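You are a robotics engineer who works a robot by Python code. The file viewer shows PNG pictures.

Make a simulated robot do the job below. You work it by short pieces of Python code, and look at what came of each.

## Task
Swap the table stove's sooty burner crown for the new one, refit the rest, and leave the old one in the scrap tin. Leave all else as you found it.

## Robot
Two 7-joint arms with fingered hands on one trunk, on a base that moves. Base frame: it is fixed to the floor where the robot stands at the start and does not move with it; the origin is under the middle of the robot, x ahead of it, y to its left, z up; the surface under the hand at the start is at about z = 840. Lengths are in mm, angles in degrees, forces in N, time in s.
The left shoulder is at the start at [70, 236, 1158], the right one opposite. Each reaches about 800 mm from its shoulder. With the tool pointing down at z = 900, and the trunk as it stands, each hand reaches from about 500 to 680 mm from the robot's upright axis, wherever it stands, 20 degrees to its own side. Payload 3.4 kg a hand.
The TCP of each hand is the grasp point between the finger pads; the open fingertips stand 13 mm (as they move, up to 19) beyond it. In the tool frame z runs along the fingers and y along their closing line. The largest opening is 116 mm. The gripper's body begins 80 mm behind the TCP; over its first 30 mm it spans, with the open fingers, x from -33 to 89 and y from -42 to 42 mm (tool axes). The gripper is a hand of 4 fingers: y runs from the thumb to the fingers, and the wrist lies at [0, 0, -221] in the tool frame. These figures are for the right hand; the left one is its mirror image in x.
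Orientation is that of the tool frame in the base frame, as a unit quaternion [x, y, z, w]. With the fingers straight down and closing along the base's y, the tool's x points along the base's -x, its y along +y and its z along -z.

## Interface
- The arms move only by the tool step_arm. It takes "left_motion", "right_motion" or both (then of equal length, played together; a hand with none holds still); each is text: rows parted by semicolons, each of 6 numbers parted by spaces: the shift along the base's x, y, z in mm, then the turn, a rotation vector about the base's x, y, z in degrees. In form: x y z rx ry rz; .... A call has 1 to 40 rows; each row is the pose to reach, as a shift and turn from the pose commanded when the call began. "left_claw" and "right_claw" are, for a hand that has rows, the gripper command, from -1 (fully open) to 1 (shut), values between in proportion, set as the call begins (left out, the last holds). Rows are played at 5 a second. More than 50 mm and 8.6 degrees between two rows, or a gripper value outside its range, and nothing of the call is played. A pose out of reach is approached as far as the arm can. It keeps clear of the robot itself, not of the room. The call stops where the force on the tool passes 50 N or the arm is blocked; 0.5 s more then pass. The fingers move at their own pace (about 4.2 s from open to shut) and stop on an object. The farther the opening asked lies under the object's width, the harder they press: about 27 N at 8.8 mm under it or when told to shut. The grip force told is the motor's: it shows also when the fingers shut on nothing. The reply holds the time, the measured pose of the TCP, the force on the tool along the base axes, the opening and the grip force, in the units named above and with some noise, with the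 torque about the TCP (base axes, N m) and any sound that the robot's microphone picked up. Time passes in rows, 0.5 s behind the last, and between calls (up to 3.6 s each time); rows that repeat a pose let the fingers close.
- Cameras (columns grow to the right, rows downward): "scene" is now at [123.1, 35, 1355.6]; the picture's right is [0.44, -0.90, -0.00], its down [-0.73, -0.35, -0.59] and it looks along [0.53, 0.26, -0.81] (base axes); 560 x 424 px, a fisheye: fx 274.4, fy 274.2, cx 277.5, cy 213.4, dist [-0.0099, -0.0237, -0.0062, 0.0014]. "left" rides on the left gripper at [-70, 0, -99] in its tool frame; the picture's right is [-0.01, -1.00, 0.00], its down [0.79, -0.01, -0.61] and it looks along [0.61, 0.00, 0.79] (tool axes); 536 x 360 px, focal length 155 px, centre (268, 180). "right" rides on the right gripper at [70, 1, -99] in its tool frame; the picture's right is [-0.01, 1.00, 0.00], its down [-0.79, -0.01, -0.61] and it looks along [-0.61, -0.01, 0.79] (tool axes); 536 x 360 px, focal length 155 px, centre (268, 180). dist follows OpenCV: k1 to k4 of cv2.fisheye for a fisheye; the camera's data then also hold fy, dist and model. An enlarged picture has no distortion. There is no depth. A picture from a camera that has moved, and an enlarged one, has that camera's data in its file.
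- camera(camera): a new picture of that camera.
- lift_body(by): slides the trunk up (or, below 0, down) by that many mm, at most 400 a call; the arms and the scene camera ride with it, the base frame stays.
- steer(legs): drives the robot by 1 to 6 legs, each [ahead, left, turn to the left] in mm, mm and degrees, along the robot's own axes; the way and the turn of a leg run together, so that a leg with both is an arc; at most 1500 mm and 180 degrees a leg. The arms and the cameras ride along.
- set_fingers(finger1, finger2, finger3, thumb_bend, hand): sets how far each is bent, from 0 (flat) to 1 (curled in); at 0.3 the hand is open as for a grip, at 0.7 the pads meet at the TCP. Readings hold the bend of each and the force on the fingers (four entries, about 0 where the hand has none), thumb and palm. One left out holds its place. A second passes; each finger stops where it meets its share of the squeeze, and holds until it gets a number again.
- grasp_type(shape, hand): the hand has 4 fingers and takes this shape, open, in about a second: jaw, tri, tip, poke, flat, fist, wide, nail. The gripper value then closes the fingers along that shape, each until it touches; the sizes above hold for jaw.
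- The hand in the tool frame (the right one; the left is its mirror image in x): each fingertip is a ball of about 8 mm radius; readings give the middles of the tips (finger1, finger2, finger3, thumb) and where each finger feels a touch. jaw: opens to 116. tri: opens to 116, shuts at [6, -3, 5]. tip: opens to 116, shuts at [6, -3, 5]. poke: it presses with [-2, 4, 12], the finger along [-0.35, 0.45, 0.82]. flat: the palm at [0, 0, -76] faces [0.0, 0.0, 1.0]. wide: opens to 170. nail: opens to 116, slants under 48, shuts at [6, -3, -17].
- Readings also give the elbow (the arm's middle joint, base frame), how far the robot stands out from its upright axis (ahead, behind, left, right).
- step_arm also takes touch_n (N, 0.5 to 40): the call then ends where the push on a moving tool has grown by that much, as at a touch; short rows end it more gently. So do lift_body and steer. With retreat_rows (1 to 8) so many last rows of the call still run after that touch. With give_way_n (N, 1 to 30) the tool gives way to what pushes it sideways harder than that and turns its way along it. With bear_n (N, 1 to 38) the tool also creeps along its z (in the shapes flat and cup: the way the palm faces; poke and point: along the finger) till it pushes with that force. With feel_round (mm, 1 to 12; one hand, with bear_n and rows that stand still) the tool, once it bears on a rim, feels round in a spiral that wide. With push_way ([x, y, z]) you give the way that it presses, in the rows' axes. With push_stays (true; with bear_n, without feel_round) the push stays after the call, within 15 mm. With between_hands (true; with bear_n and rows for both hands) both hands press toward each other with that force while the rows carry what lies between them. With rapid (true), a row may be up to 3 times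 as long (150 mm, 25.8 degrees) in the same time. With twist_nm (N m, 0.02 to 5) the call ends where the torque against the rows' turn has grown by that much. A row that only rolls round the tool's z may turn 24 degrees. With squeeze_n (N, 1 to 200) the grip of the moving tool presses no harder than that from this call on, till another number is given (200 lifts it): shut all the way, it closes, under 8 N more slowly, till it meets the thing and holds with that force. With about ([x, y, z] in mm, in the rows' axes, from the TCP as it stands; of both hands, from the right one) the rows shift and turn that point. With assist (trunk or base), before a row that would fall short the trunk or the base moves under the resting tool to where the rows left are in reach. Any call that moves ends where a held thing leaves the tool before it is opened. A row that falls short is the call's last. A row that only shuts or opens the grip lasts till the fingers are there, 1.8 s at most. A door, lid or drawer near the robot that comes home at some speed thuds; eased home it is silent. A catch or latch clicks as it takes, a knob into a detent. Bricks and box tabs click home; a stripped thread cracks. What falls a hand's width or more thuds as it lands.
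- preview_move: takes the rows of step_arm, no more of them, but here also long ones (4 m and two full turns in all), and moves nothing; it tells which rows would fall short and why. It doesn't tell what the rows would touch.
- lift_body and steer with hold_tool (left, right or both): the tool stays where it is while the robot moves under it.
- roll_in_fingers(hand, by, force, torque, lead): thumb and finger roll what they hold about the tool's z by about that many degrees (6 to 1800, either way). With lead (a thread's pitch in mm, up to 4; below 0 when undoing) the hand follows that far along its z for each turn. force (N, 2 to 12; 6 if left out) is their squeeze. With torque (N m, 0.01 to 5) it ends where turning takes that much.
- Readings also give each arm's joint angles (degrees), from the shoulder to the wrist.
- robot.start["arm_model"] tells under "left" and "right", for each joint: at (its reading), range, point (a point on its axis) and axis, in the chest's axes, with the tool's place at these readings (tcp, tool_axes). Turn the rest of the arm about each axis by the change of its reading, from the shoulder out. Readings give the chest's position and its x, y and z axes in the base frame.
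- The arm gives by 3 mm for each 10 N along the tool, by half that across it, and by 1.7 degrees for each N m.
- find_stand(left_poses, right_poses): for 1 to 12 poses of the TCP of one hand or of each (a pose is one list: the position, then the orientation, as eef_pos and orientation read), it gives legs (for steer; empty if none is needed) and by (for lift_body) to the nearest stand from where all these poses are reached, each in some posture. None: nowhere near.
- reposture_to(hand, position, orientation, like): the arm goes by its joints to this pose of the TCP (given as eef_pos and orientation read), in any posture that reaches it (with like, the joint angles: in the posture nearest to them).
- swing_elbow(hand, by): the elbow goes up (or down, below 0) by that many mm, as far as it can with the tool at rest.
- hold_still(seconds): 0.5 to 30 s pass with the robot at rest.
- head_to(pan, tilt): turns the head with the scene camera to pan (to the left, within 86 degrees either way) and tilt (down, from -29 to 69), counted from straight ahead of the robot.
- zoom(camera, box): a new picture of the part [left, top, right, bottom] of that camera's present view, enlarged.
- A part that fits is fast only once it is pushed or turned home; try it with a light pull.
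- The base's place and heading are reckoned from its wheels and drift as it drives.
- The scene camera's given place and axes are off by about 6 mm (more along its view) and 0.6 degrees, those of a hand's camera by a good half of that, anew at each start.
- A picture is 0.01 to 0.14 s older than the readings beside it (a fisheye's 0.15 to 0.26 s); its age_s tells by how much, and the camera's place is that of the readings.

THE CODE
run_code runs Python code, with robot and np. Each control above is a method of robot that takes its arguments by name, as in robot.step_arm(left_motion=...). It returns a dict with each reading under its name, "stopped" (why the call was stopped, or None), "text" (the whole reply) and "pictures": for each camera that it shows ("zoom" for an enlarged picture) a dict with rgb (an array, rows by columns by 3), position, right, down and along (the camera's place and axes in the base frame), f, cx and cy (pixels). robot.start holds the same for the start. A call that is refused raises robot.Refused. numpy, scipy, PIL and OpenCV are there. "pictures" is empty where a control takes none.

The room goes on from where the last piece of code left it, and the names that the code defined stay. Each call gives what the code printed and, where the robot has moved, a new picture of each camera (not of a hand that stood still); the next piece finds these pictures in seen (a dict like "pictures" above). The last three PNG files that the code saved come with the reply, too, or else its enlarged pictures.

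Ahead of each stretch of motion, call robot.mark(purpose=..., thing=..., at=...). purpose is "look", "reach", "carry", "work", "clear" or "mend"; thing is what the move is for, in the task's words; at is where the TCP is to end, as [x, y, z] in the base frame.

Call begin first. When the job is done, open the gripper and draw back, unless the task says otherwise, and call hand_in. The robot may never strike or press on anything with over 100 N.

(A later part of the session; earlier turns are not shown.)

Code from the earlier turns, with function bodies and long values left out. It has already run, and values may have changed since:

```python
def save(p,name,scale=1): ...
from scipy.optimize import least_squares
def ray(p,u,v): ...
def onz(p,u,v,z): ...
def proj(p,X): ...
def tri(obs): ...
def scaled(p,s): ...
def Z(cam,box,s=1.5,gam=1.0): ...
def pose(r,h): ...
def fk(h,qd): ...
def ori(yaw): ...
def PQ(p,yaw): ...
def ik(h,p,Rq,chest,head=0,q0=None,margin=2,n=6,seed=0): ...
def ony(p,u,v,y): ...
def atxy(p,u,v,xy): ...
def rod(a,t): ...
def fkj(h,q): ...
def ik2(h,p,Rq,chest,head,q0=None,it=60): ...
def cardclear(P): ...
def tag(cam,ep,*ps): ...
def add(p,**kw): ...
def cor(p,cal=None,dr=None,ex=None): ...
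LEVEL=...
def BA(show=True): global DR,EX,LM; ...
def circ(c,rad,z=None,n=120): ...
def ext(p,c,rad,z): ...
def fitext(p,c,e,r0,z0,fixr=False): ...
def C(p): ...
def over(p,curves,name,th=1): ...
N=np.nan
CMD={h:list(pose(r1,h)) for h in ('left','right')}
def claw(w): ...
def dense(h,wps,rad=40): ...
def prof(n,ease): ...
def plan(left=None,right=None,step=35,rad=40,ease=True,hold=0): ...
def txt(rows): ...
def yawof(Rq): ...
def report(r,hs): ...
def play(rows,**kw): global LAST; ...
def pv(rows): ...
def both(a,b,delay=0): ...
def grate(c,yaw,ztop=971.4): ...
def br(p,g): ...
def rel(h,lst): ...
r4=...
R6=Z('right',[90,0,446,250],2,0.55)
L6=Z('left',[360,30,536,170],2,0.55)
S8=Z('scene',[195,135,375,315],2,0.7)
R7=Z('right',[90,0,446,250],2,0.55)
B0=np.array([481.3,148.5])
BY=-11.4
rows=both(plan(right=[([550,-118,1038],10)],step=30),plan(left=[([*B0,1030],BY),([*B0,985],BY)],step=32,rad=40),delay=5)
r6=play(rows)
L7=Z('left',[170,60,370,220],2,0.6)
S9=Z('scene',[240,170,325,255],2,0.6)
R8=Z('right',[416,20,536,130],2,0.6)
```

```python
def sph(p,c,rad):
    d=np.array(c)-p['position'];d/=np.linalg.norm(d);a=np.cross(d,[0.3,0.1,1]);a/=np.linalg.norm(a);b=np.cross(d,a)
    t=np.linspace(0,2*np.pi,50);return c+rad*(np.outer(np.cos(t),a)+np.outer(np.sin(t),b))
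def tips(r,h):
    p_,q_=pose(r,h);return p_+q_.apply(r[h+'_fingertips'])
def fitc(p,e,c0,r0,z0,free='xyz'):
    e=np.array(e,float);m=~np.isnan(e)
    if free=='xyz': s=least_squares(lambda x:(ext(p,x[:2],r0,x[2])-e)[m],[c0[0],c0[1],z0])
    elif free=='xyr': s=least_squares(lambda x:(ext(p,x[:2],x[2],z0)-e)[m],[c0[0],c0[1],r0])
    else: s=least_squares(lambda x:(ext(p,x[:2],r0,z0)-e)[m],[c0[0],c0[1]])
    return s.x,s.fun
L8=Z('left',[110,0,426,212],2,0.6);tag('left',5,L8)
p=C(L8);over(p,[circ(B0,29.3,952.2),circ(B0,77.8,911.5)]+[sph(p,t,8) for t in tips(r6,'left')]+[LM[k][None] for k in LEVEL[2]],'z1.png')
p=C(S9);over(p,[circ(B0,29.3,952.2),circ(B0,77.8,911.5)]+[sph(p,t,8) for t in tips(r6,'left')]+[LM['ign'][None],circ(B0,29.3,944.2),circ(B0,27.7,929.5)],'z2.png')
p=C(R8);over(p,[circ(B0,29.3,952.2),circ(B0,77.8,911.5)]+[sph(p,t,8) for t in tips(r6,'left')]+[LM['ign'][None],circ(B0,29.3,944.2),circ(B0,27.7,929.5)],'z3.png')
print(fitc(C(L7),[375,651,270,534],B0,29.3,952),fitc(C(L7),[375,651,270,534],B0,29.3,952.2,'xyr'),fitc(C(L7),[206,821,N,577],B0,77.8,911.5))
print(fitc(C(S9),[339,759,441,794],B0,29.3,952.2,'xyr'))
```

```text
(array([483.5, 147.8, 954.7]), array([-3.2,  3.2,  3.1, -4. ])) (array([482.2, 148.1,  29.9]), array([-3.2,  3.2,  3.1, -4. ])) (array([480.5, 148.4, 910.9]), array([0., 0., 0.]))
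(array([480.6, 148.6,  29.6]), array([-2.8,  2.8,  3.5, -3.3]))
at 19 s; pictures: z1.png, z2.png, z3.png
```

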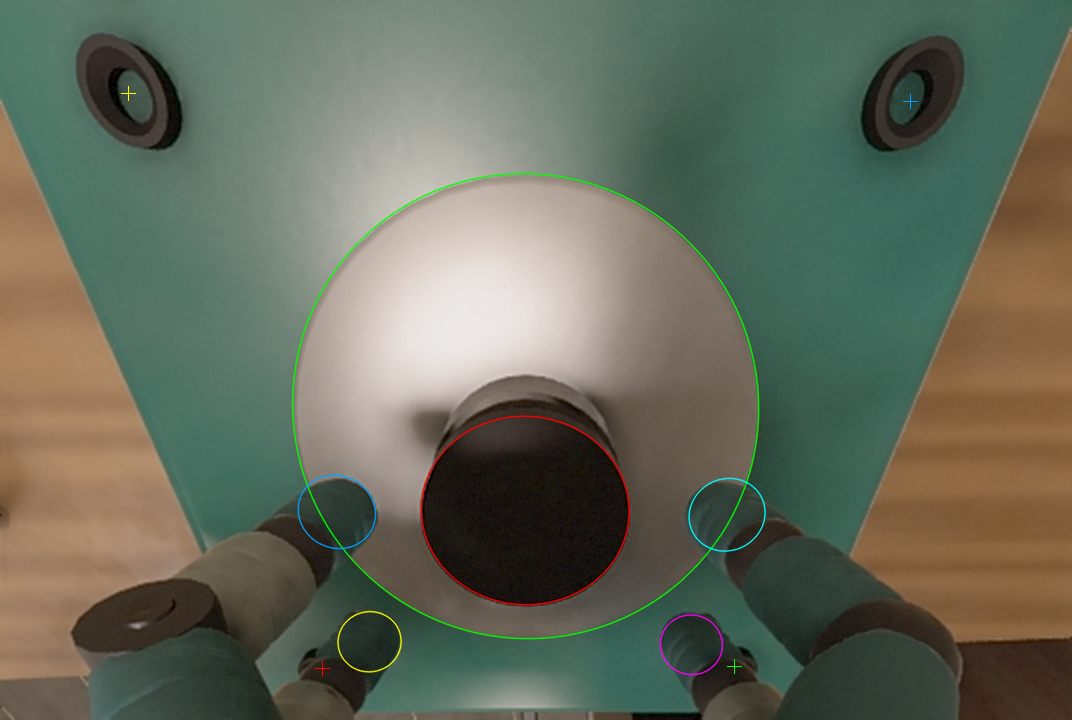

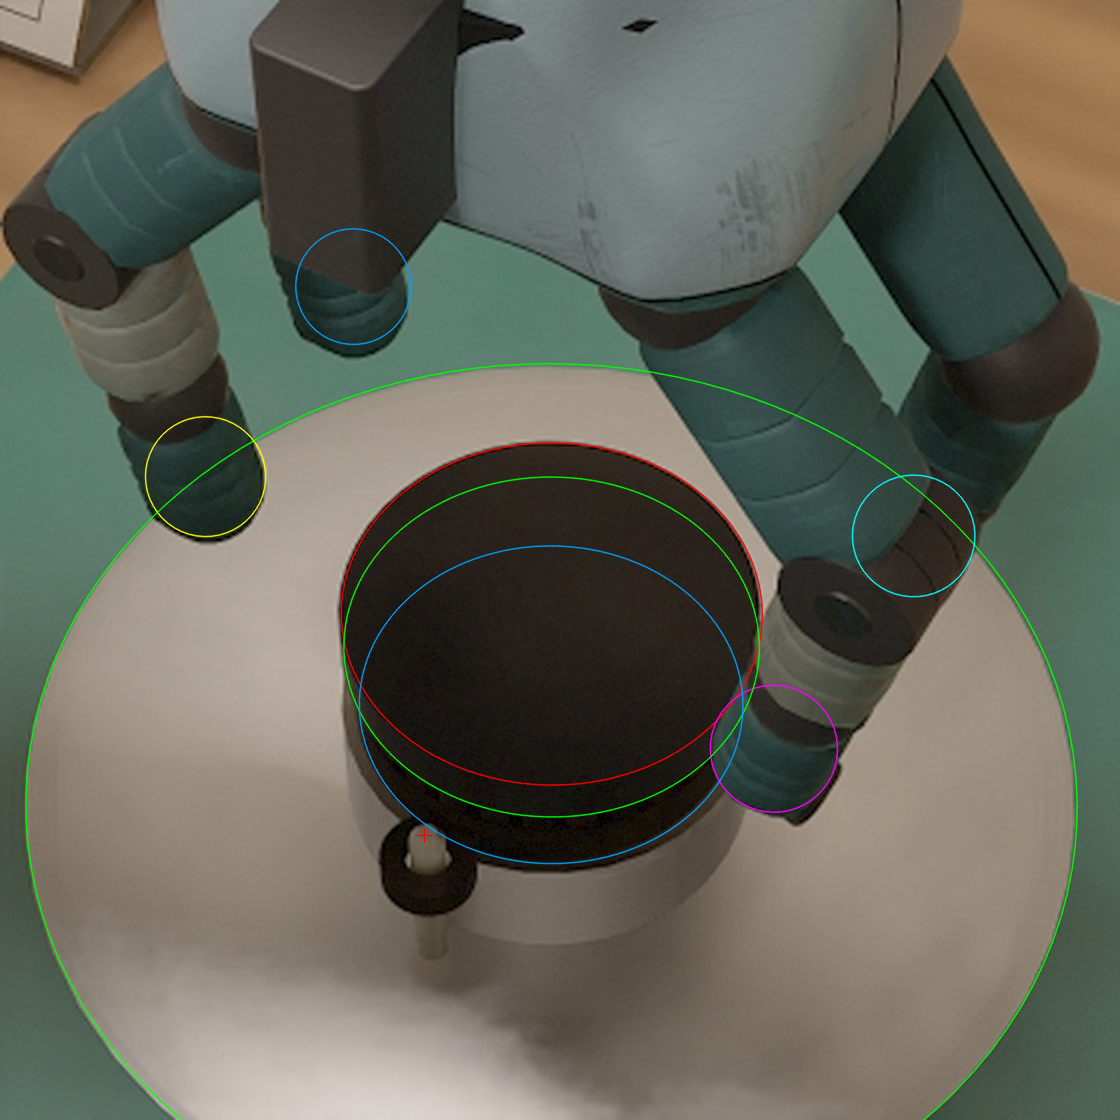

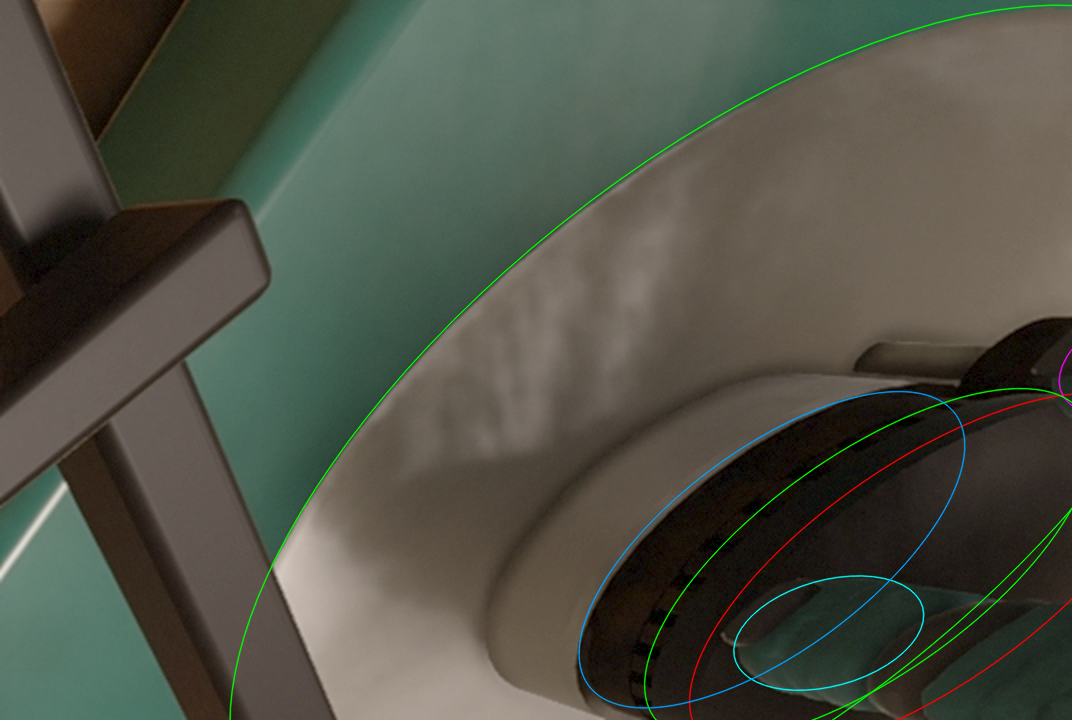

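```python
B0=np.array([481.0,148.4])
robot.mark(purpose='reach',thing='burner cap',at=[481,148,953])
r7=play(plan(left=[([B0[0]+1.8,B0[1]+1.2,952.8],BY+.15)],step=12))
```

```text
t 20.9 stopped: None chest [87.0, 42.3, 1158.1]
left pos [481.  149.3 953.5] rpy [-0.23, -0.02, -11.59] cmd [482.8 149.6 952.8] F [-0.8, -0.2, 0.0] T [-0.04, -0.02, -0.02] w 70.2 gf 0.0 [0.0, 0.0, 0.0, 0.0, 0.1, 0.0]
   tips [[-19.1, 43.1, 3.9], [18.9, 42.8, 4.3], [19.3, -43.0, 4.8], [-19.3, -43.4, 4.4]] q [85.6, 52.5, -81.7, 125.1, 90.5, -95.3, 158.2] elbow [394.5, 443.9, 1145.4]
  | right_touch: [[23.0, 27.0, 3.9], [-22.1, 27.4, 3.4], [-22.3, -28.9, 3.8], [22.2, -26.8, 4.1]]
  | left joints allow a turn about the tool's z of: [330.0, -10.0]
  | stops so far: 1
at 21 s; pictures: scene, left
```

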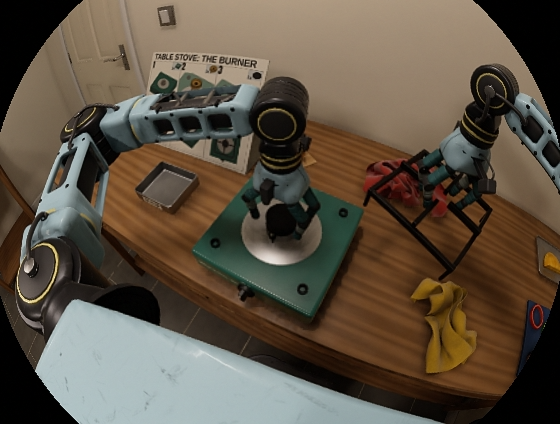

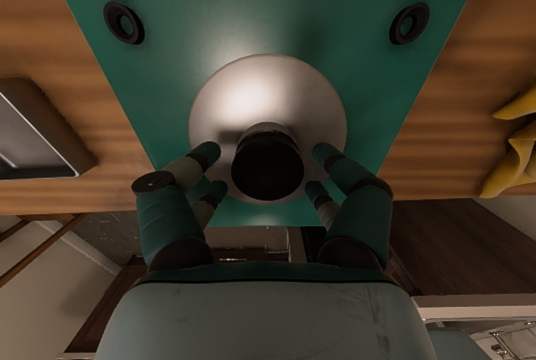

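```python
r8=play(rel('left',[[0,-.7,-1.0]]*7),left_claw=claw(36),squeeze_n=11)
L9=Z('left',[170,80,370,240],2,0.6);tag('left',6,L9);save(L9,'z1.png')
S10=Z('scene',[240,170,325,255],2,0.6);tag('scene',5,S10);save(S10,'z2.png')
```

```text
t 22.9 stopped: None chest [86.9, 42.3, 1158.1]
left pos [482.  149.  952.6] rpy [-0.23, -0.02, -11.59] cmd [482.8 148.9 951.8] F [-1.4, 0.8, 1.3] T [0.04, -0.03, -0.01] w 43.6 gf 11.0 [8.6, 8.5, 8.1, 0.1, 8.8, 0.0]
   tips [[-18.6, 30.2, 5.6], [19.4, 29.0, 4.9], [18.3, -28.7, 3.5], [-18.6, -28.9, 4.9]] q [85.5, 52.3, -81.8, 125.0, 90.3, -95.2, 158.3] elbow [394.7, 442.1, 1145.9]
  | left_mean force: [-0.37, 0.35, 0.37]
  | left_touch: [[-16.4, 24.5, 4.8], [16.3, 24.2, 5.2], [15.9, -24.0, 4.2], [-15.4, -25.1, 4.0]]
  | right_mean force: [-0.02, 0.21, -8.16]
  | right_touch: [[21.9, 27.5, 4.1], [-21.3, 28.0, 4.1], [-22.3, -29.9, 4.0], [21.6, -27.5, 4.2]]
  | left joints allow a turn about the tool's z of: [330.0, -10.0]
  | stops so far: 1
at 23 s; pictures: scene, left, z1.png, z2.png
```

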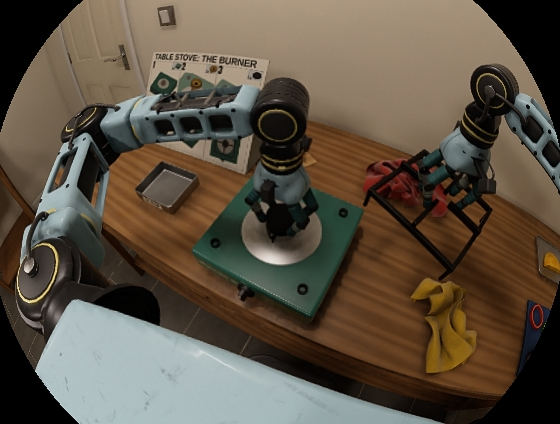

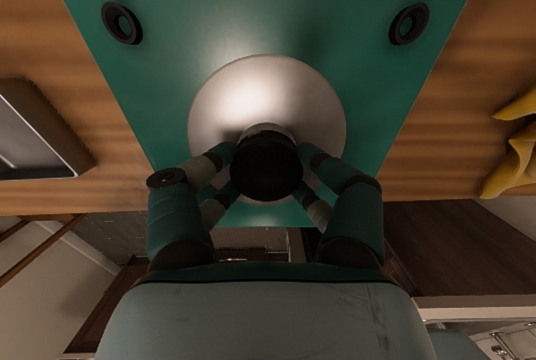

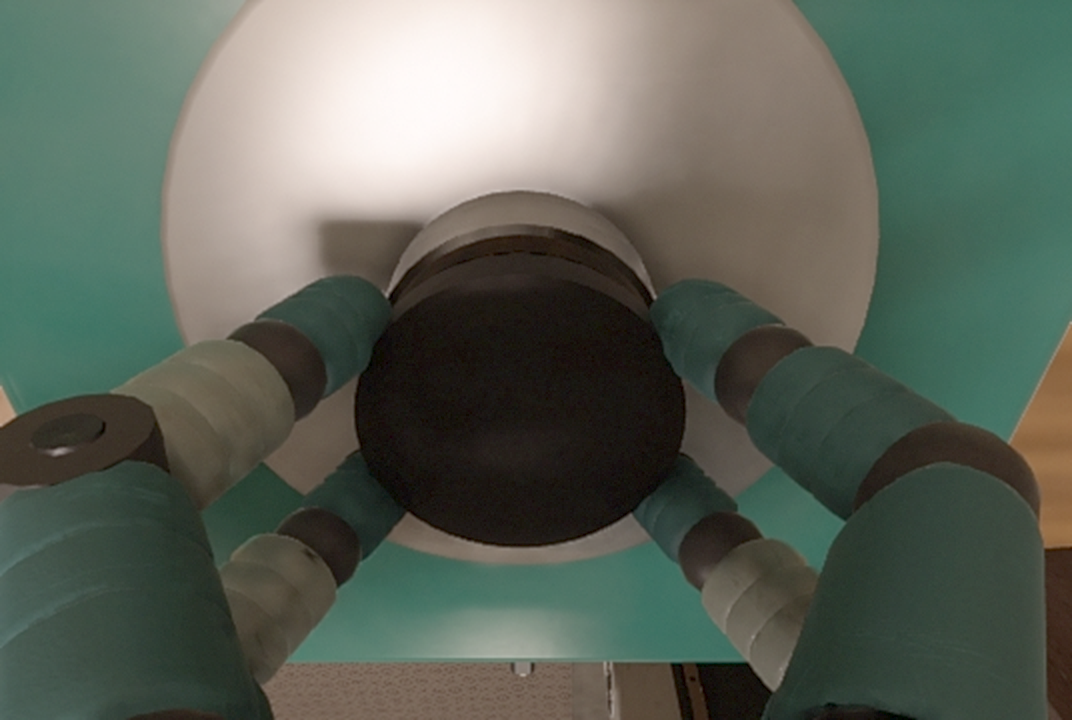

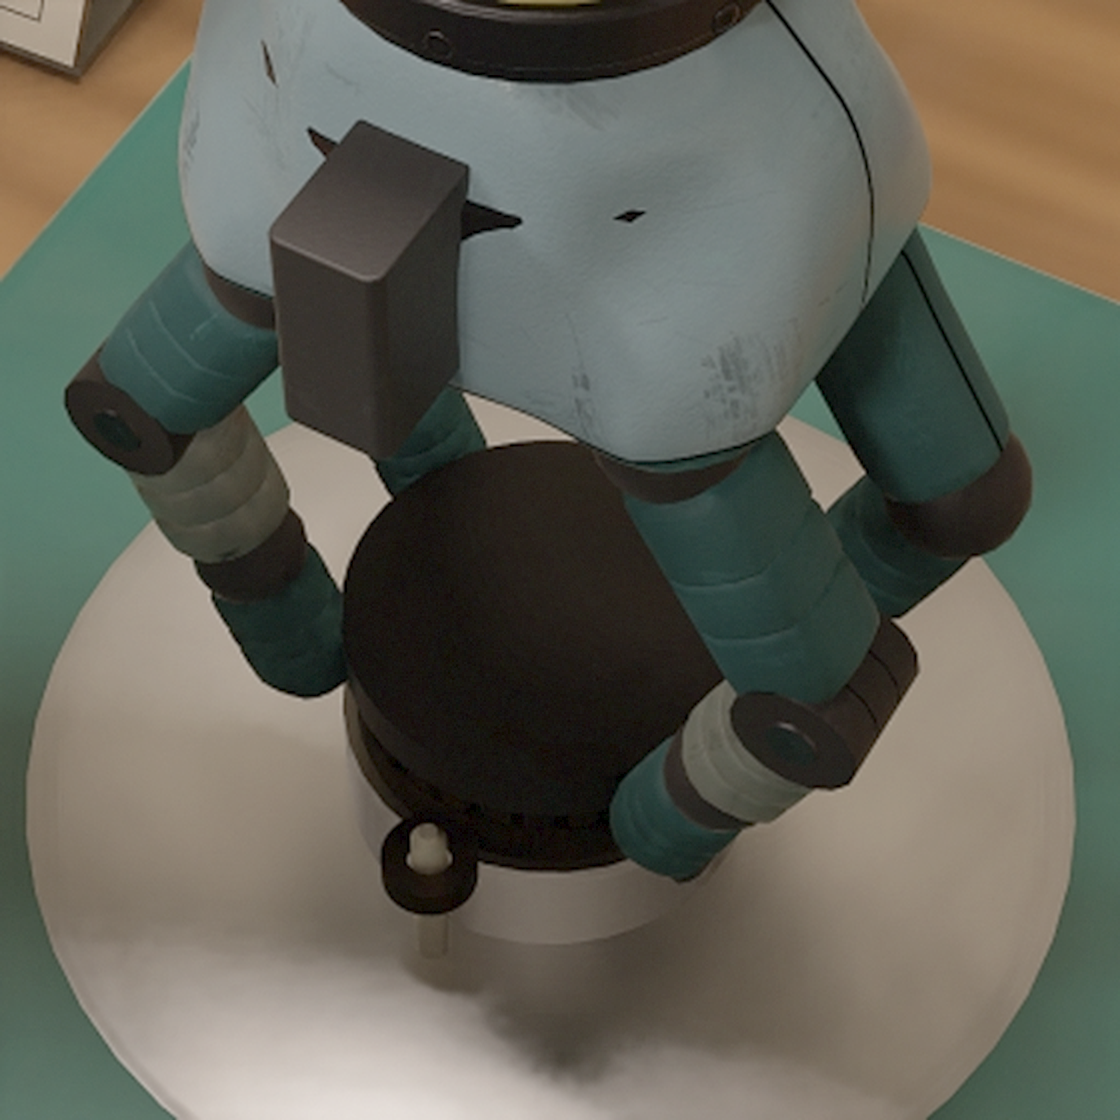

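```python
GRASP_C=pose(r8,'left');GRASP_Cc=[CMD['left'][0].copy(),CMD['left'][1]]
robot.mark(purpose='carry',thing='burner cap',at=[418,398,853])
r9=play(rel('left',[[-.5,0,z] for z in (3,8,16,25,30)]))
S11=Z('scene',[240,170,325,255],2,0.6);tag('scene',5,S11);save(S11,'z1.png')
R9=Z('right',[416,40,536,150],2,0.5);tag('right',5,R9);save(R9,'z2.png')
```

```text
t 24.6 stopped: None chest [87.2, 42.3, 1158.0]
left pos [480.  148.6 982.6] rpy [-0.23, -0.02, -11.59] cmd [482.3 148.9 981.8] F [0.1, 0.5, -2.2] T [0.02, -0.01, -0.04] w 43.6 gf 11.1 [8.8, 8.4, 8.0, 0.1, 8.8, 0.0]
   tips [[-18.6, 30.2, 5.6], [19.4, 29.0, 4.9], [18.3, -28.7, 3.5], [-18.6, -28.9, 4.9]] q [88.2, 51.8, -78.8, 124.4, 94.5, -98.4, 158.6] elbow [396.8, 442.2, 1154.8]
  | left_touch: [[-16.0, 25.2, 5.4], [15.4, 23.4, 5.2], [16.4, -23.8, 4.6], [-16.4, -24.9, 4.2]]
  | right_touch: [[21.9, 27.5, 4.2], [-22.5, 28.2, 4.4], [-22.2, -28.9, 4.0], [21.5, -26.7, 4.1]]
  | left joints allow a turn about the tool's z of: [330.0, -10.0]
  | stops so far: 1
at 25 s; pictures: scene, left, z1.png, z2.png
```

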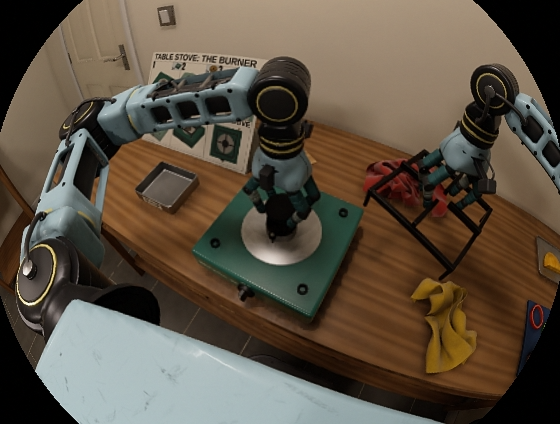

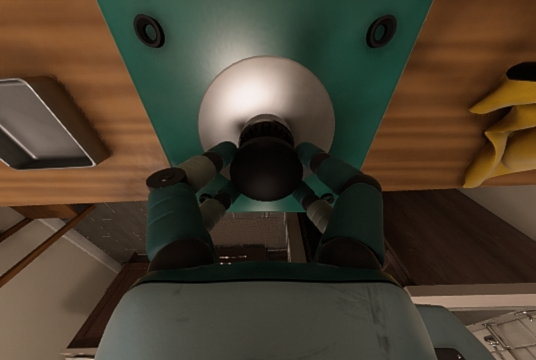

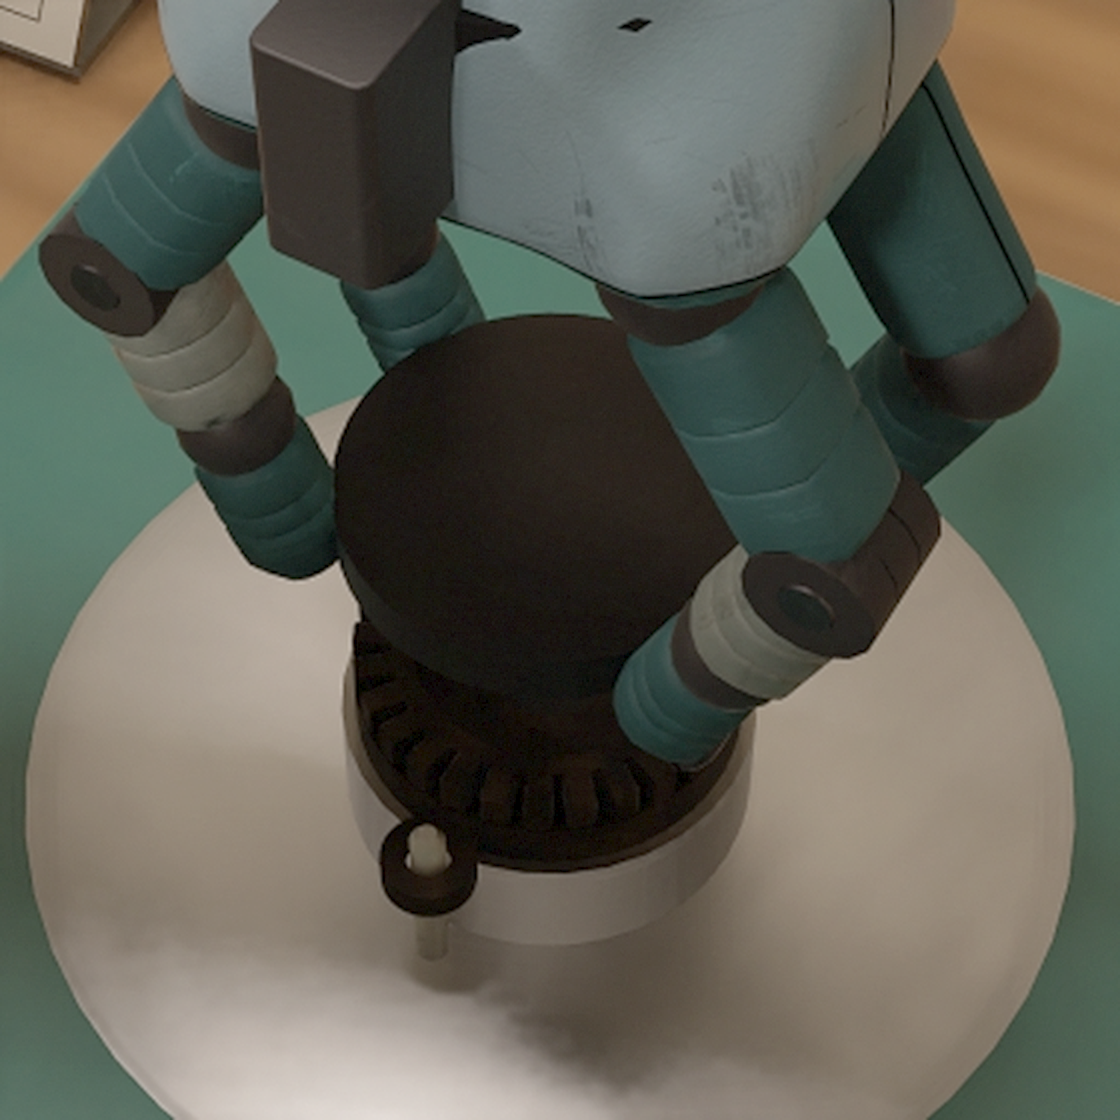

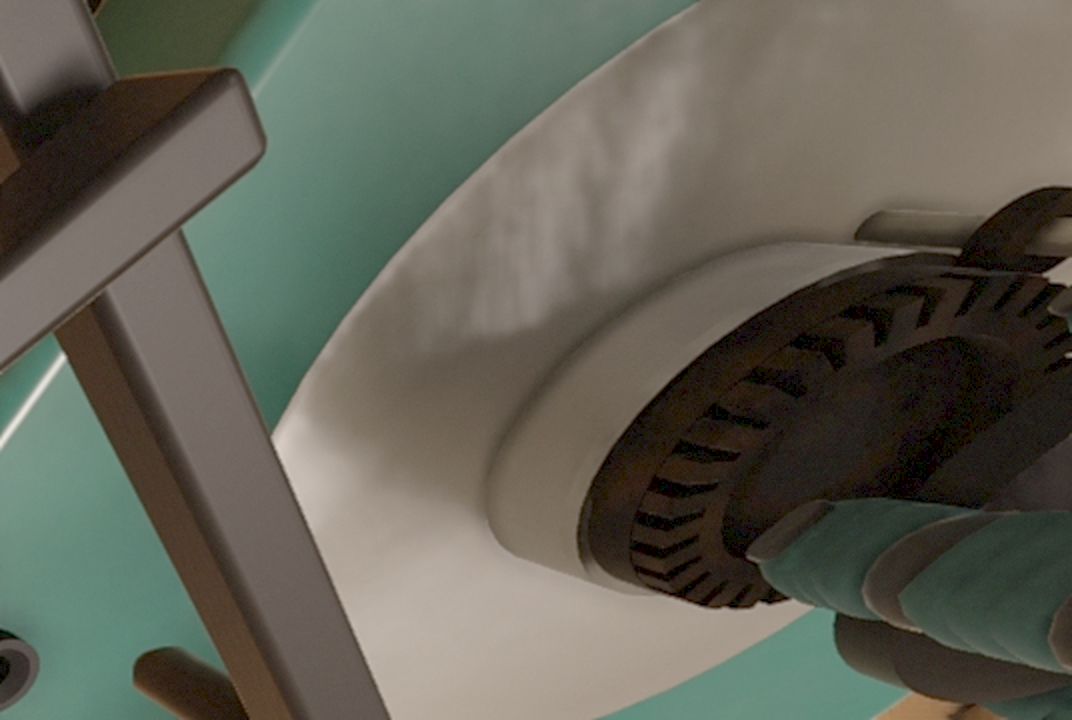

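```python
CP=np.array([420,398.])
rows=plan(left=[([*CP,978],BY),([*CP,862],BY)],step=32,rad=60);pv(rows)
r10=play(rows)
if not r10['stopped']:
    r11=play(rel('left',[[0,0,-z] for z in (3,6,8,10,12,14,16)]),touch_n=2.5)
L10=Z('left',[170,80,370,240],2,0.6);tag('left',7,L10);save(L10,'z1.png')
```

```text
every row is in reach
left fingertips at the last pose, as now bent (base frame): [[443.0, 423.0, 857.0], [406.0, 429.0, 857.0], [394.0, 372.0, 858.0], [431.0, 365.0, 858.0]]
t 28.0 stopped: None chest [87.2, 42.6, 1158.2]
left pos [418.1 397.8 862.2] rpy [-0.34, -0.03, -11.59] cmd [420. 398. 862.] F [-0.2, -0.1, -1.7] T [0.01, -0.01, 0.0] w 43.6 gf 11.5 [9.4, 8.1, 7.9, 0.1, 9.2, 0.0]
   tips [[-18.8, 30.2, 4.4], [19.4, 29.0, 4.9], [18.3, -28.7, 3.5], [-18.6, -28.9, 4.9]] q [75.9, 108.1, -94.2, 134.7, 80.7, -74.3, 113.5] elbow [159.7, 540.3, 1171.8]
  | left_touch: [[-16.1, 26.0, 5.0], [16.0, 23.6, 5.0], [16.2, -23.7, 3.9], [-16.0, -25.2, 4.4]]
  | right_touch: [[21.7, 26.9, 4.7], [-21.9, 27.2, 4.2], [-22.0, -29.1, 4.2], [22.7, -27.2, 4.2]]
  | left joints allow a turn about the tool's z of: [280.0, -60.0]
  | stops so far: 1
t 29.7 stopped: stopped in row 6 (left hand): the force on the tool changed by as much as was asked; the commanded pose now lies on the row's line, as far along as the tool got chest [87.3, 42.6, 1158.1]
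left pos [418.6 397.8 853.6] rpy [-0.11, -0.01, -11.59] cmd [418.6 397.8 853.6] F [0.3, 0.5, -0.9] T [0.09, 0.01, -0.03] w 43.6 gf 10.9 [9.4, 10.3, 7.9, 0.0, 9.6, 0.0]
   tips [[-19.7, 29.3, 3.9], [19.2, 28.5, 4.3], [18.3, -28.7, 3.5], [-19.3, -30.1, 4.5]] q [74.8, 107.3, -95.0, 134.1, 79.4, -72.8, 114.0] elbow [161.0, 543.4, 1170.0]
  | left_touch: [[-15.3, 25.1, 4.2], [16.7, 24.4, 6.2], [16.1, -24.2, 3.9], [-16.4, -25.0, 4.2]]
  | right_touch: [[21.9, 26.9, 4.9], [-21.2, 28.0, 4.0], [-21.6, -28.6, 4.0], [21.5, -26.9, 4.0]]
  | left joints allow a turn about the tool's z of: [280.0, -50.0]
  | stops so far: 1
  | stopped in row 6 (left hand): the force on the tool changed by as much as was asked; the commanded pose now lies on the row's line, as far along as the tool got
at 30 s; pictures: scene, left, z1.png
```

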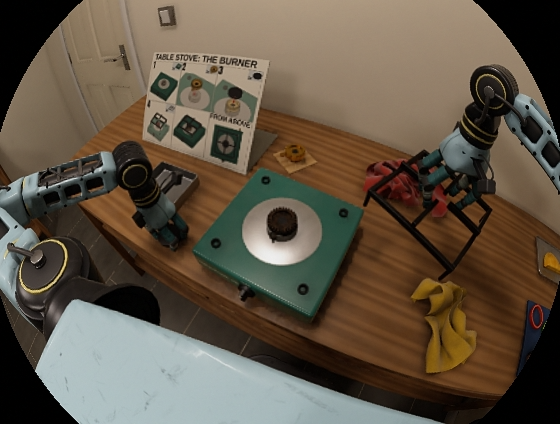

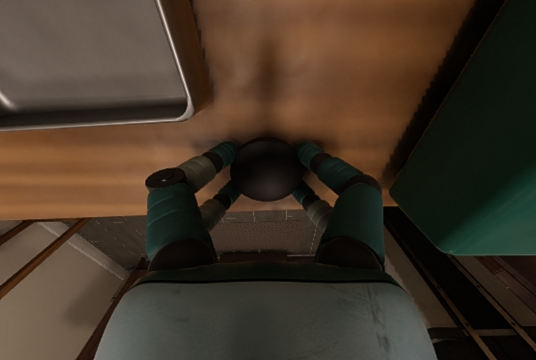

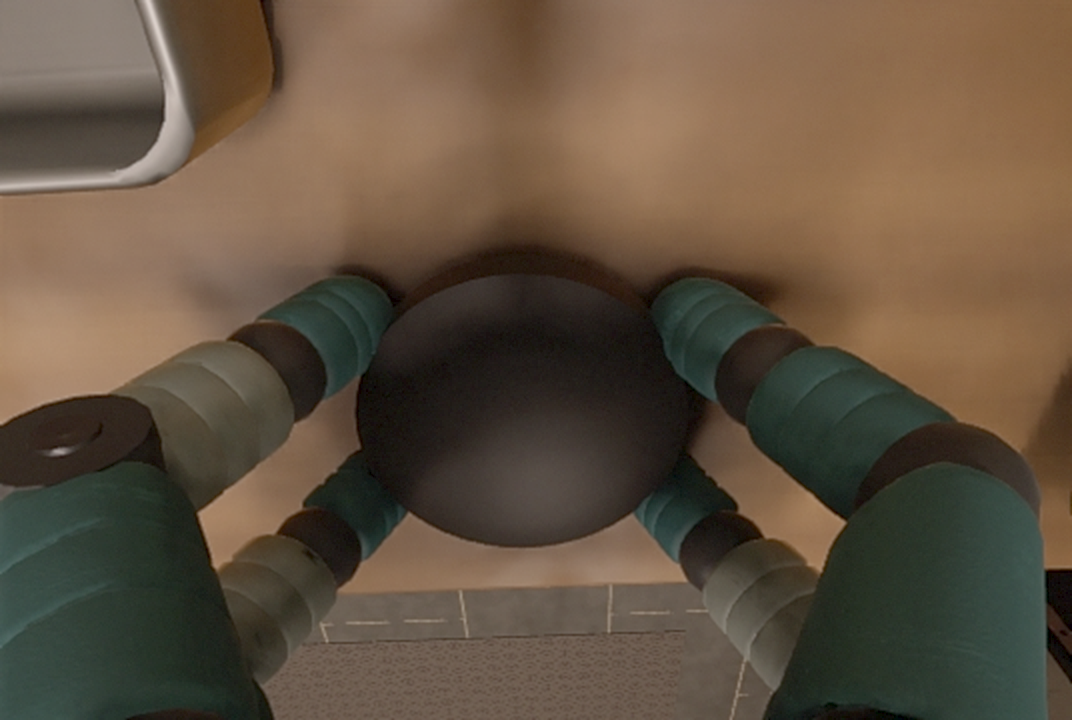

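```python
CAP_SET=pose(r11,'left')
REF_S=Z('scene',[256,198,310,252],2,0.45);tag('scene',8,REF_S);save(REF_S,'z1.png')
REF_R=Z('right',[446,55,536,145],2,0.45);tag('right',5,REF_R);save(REF_R,'z2.png')
S12=Z('scene',[138,42,275,178],2,0.8); save(S12,'z3.png')
```

```text
at 30 s; pictures: z1.png, z2.png, z3.png
```

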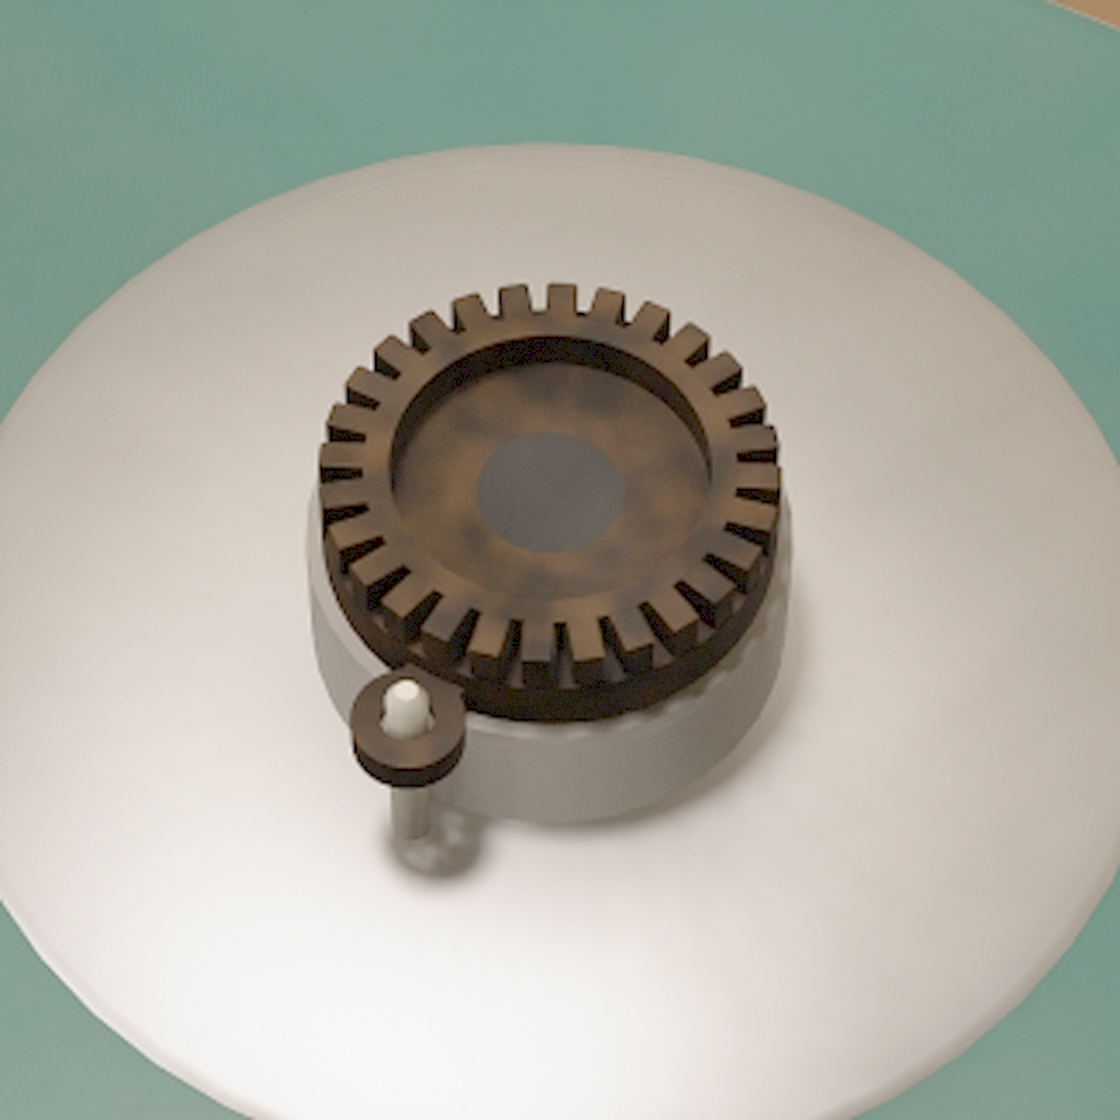

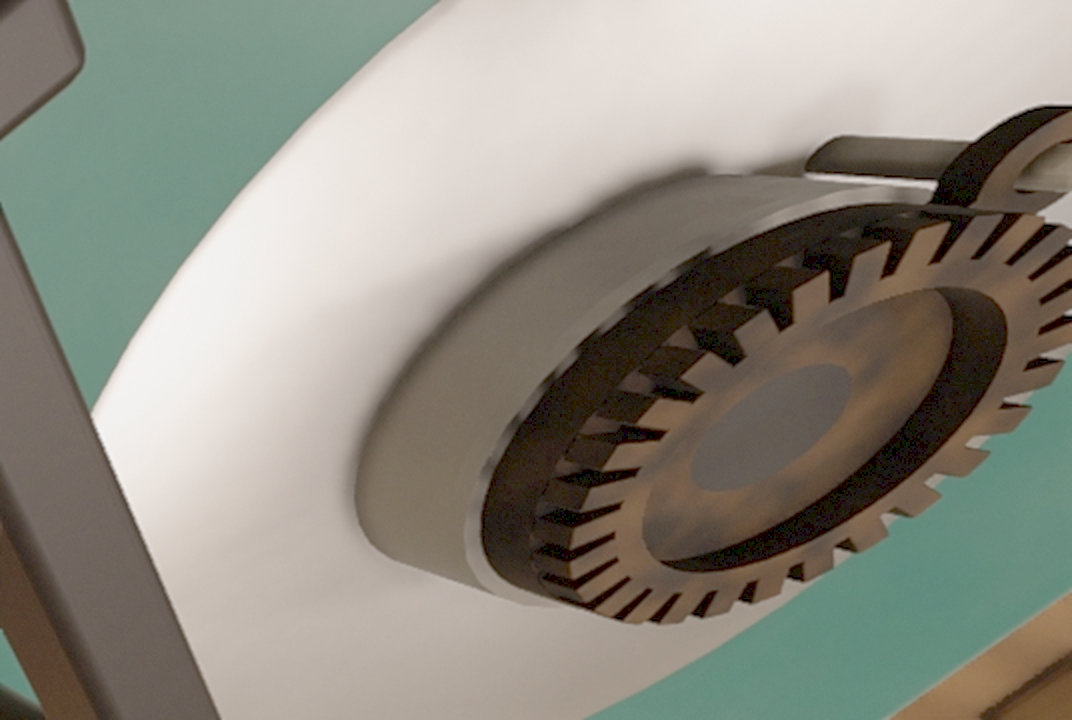

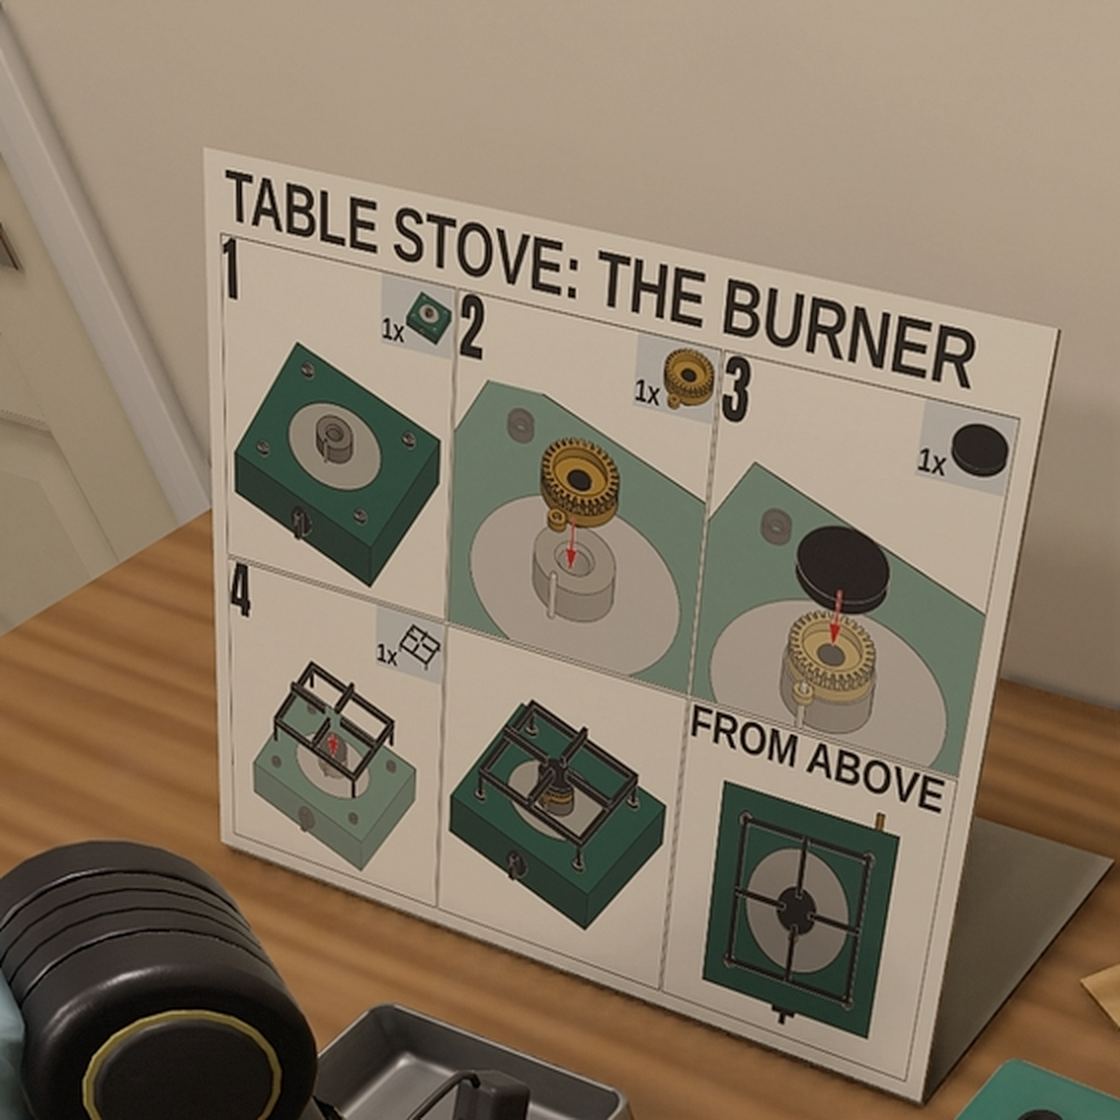

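```python
print(tri([(C(REF_S),550,492),(C(REF_R),772,427)]))
print(fitc(C(REF_S),[320,779,283,662],B0,27.7,943.5,'xyr'),fitc(C(REF_S),[390,711,335,601],B0,19.2,943.5,'xyr'),onz(C(REF_S),550,492,937.7),onz(C(REF_S),407,722,935.2))
robot.mark(purpose='clear',thing='burner cap',at=[419,398,900])
play(rel('left',[[0,0,0.3]]),left_claw=claw(64))
robot.mark(purpose='reach',thing='sooty burner crown',at=[481,148,941])
r12=play(plan(left=[([419,398,985],BY),([*B0,995],BY),([B0[0]+.5,B0[1],966],BY)],step=35,rad=[60,25]))
L11=Z('left',[190,80,350,220],2,0.5);tag('left',9,L11);save(L11,'z1.png')
```

```text
(array([480.2, 148.1, 940.8]), [0.4, 0.4])
(array([481.6, 148.6,  27.7]), array([-0.8,  0.8,  1. , -0.9])) (array([481.8, 148.6,  19.4]), array([-0.8,  0.8,  1. , -1. ])) [481.9 148.6 937.7] [447.  154.8 935.2]
t 31.3 stopped: None chest [87.1, 42.5, 1158.2]
left pos [418.2 397.7 853.6] rpy [-0.23, -0.02, -11.59] cmd [418.6 397.8 853.9] F [-0.5, 0.1, -0.2] T [0.03, -0.03, -0.01] w 63.7 gf 0.1 [0.0, 0.0, 0.1, 0.1, 0.0, 0.0]
   tips [[-19.3, 40.3, 3.9], [19.1, 39.8, 3.7], [18.9, -40.0, 5.0], [-18.9, -40.3, 3.7]] q [74.8, 107.4, -95.0, 134.1, 79.5, -72.7, 113.9] elbow [163.4, 543.5, 1169.2]
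  | right_touch: [[22.1, 26.8, 4.1], [-22.1, 28.1, 4.4], [-22.1, -28.8, 3.9], [22.4, -27.1, 4.1]]
  | left joints allow a turn about the tool's z of: [280.0, -50.0]
  | stops so far: 1
t 35.0 stopped: None chest [86.7, 42.5, 1157.8]
left pos [481.6 147.3 967.2] rpy [0.1, 0.13, -11.36] cmd [481.5 148.4 966. ] F [-0.3, 0.5, 0.3] T [0.01, 0.0, -0.01] w 63.7 gf 0.1 [0.0, 0.0, 0.1, 0.0, 0.1, 0.0]
   tips [[-19.3, 40.3, 3.9], [19.1, 39.8, 3.7], [18.9, -40.0, 5.0], [-18.9, -40.3, 3.7]] q [84.7, 51.3, -78.5, 124.4, 91.3, -98.0, 158.8] elbow [397.5, 440.9, 1146.9]
  | right_touch: [[21.8, 27.4, 4.5], [-21.9, 27.7, 5.0], [-22.2, -29.5, 3.8], [21.3, -27.2, 3.5]]
  | left joints allow a turn about the tool's z of: [330.0, -10.0]
  | stops so far: 1
at 35 s; pictures: scene, left, z1.png
```

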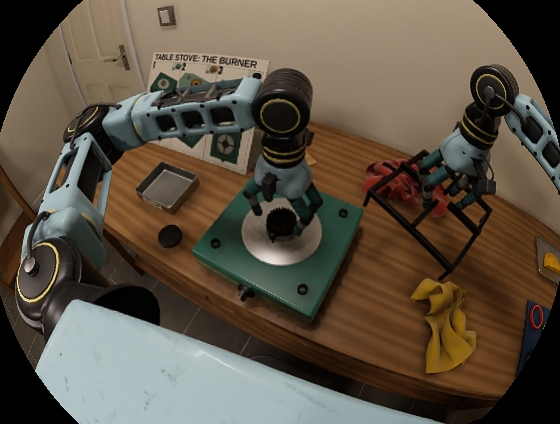

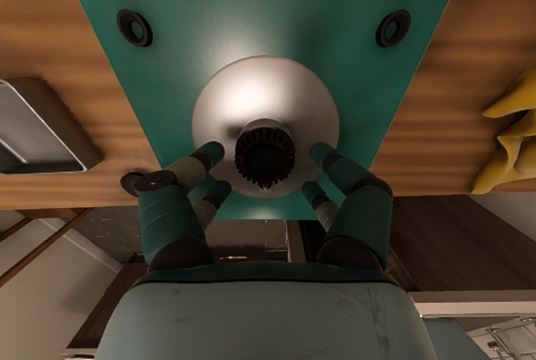

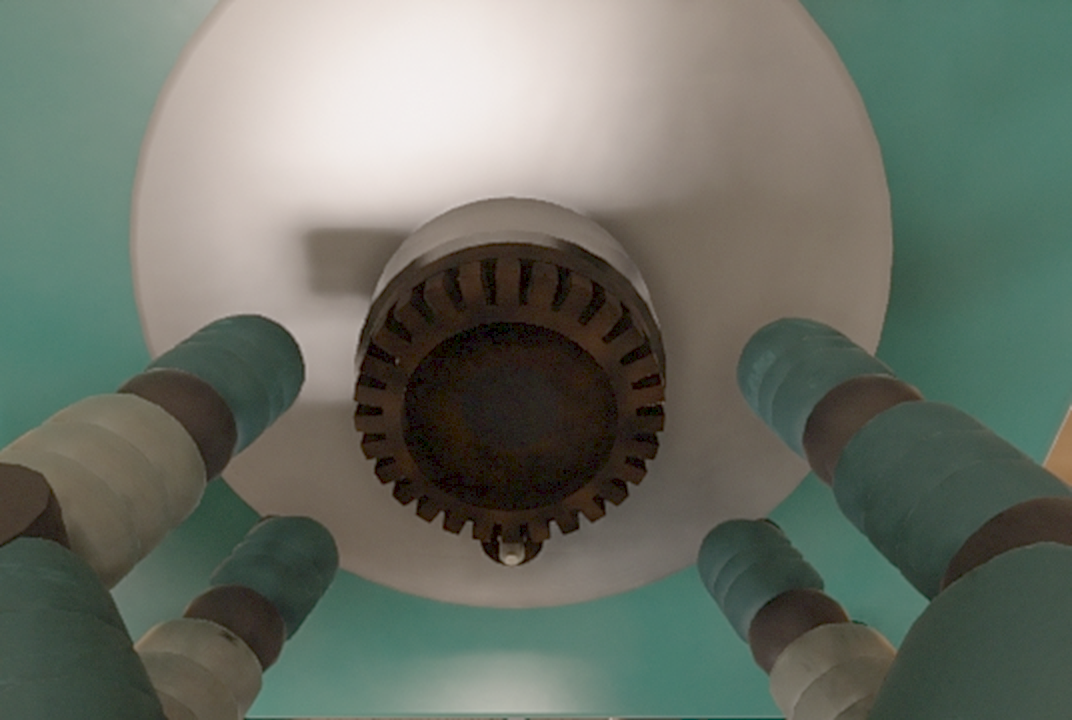

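```python
print(fitc(C(L11),[402,617,322,510],B0,19.3,943.5,'xyr'),fitc(C(L11),[355,665,N,543],B0,27.7,943.5,'xyr'),onz(C(L11),512,559,942),onz(C(REF_S),405,691,942))
r13=play(plan(left=[([B0[0],B0[1]+.7,940.2],BY)],step=11))
e=np.r_[B0,941]-pose(r13,'left')[0];print('err',e)
if np.linalg.norm(e)<3 and not r13['stopped']:
    r14=play(rel('left',[list(0.7*e)]*6),left_claw=claw(32),squeeze_n=11)
L12=Z('left',[190,100,350,240],2,0.5);tag('left',10,L12);save(L12,'z1.png')
S13=Z('scene',[248,188,318,258],2,0.5);tag('scene',10,S13);save(S13,'z2.png')
```

```text
(array([480.7, 148.2,  19.5]), array([-0.3,  0.3,  0.4, -0.4])) (array([480.6, 148.1,  27.9]), array([ 0.,  0., -0.])) [447.8 154.2 942. ] [447.  154.9 942. ]
t 36.4 stopped: None chest [86.7, 42.6, 1157.8]
left pos [480.9 147.6 941.3] rpy [0.1, 0.13, -11.48] cmd [481.  149.1 940.2] F [0.2, -0.8, 0.6] T [0.0, 0.0, 0.02] w 63.7 gf 0.0 [0.0, 0.0, 0.0, 0.1, 0.1, 0.0]
   tips [[-19.3, 40.3, 3.9], [19.1, 39.8, 3.7], [18.9, -40.0, 5.0], [-18.9, -40.3, 3.7]] q [81.8, 51.9, -80.4, 125.0, 87.6, -95.5, 158.4] elbow [396.3, 440.2, 1134.3]
  | right_touch: [[21.5, 27.7, 3.6], [-21.9, 28.6, 4.0], [-21.7, -29.3, 3.8], [22.4, -26.7, 4.1]]
  | left joints allow a turn about the tool's z of: [330.0, -10.0]
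  | stops so far: 1
err [ 0.1  0.8 -0.3]
t 38.7 stopped: None chest [86.8, 42.6, 1157.8]
left pos [481.2 148.1 941.7] rpy [0.11, 0.01, -11.36] cmd [481.1 149.7 940. ] F [0.0, 0.4, 0.0] T [-0.03, -0.04, -0.05] w 40.8 gf 11.2 [9.6, 9.1, 8.6, 0.0, 10.7, 0.1]
   tips [[-19.3, 28.6, 4.1], [18.1, 27.7, 4.0], [19.7, -27.1, 4.1], [-18.8, -28.3, 4.0]] q [81.8, 52.1, -80.4, 125.1, 87.6, -95.5, 158.3] elbow [394.9, 441.2, 1135.3]
  | left_mean force: [0.39, -0.05, 0.6]
  | left_touch: [[-16.2, 23.5, 4.9], [16.6, 21.6, 3.2], [15.0, -22.9, 4.1], [-16.2, -23.0, 3.6]]
  | right_mean force: [0.11, 0.06, -8.28]
  | right_touch: [[21.8, 27.1, 4.4], [-22.1, 28.6, 3.8], [-20.7, -29.5, 4.0], [22.0, -27.5, 3.4]]
  | left joints allow a turn about the tool's z of: [330.0, -10.0]
  | stops so far: 1
at 39 s; pictures: scene, left, z1.png, z2.png
```

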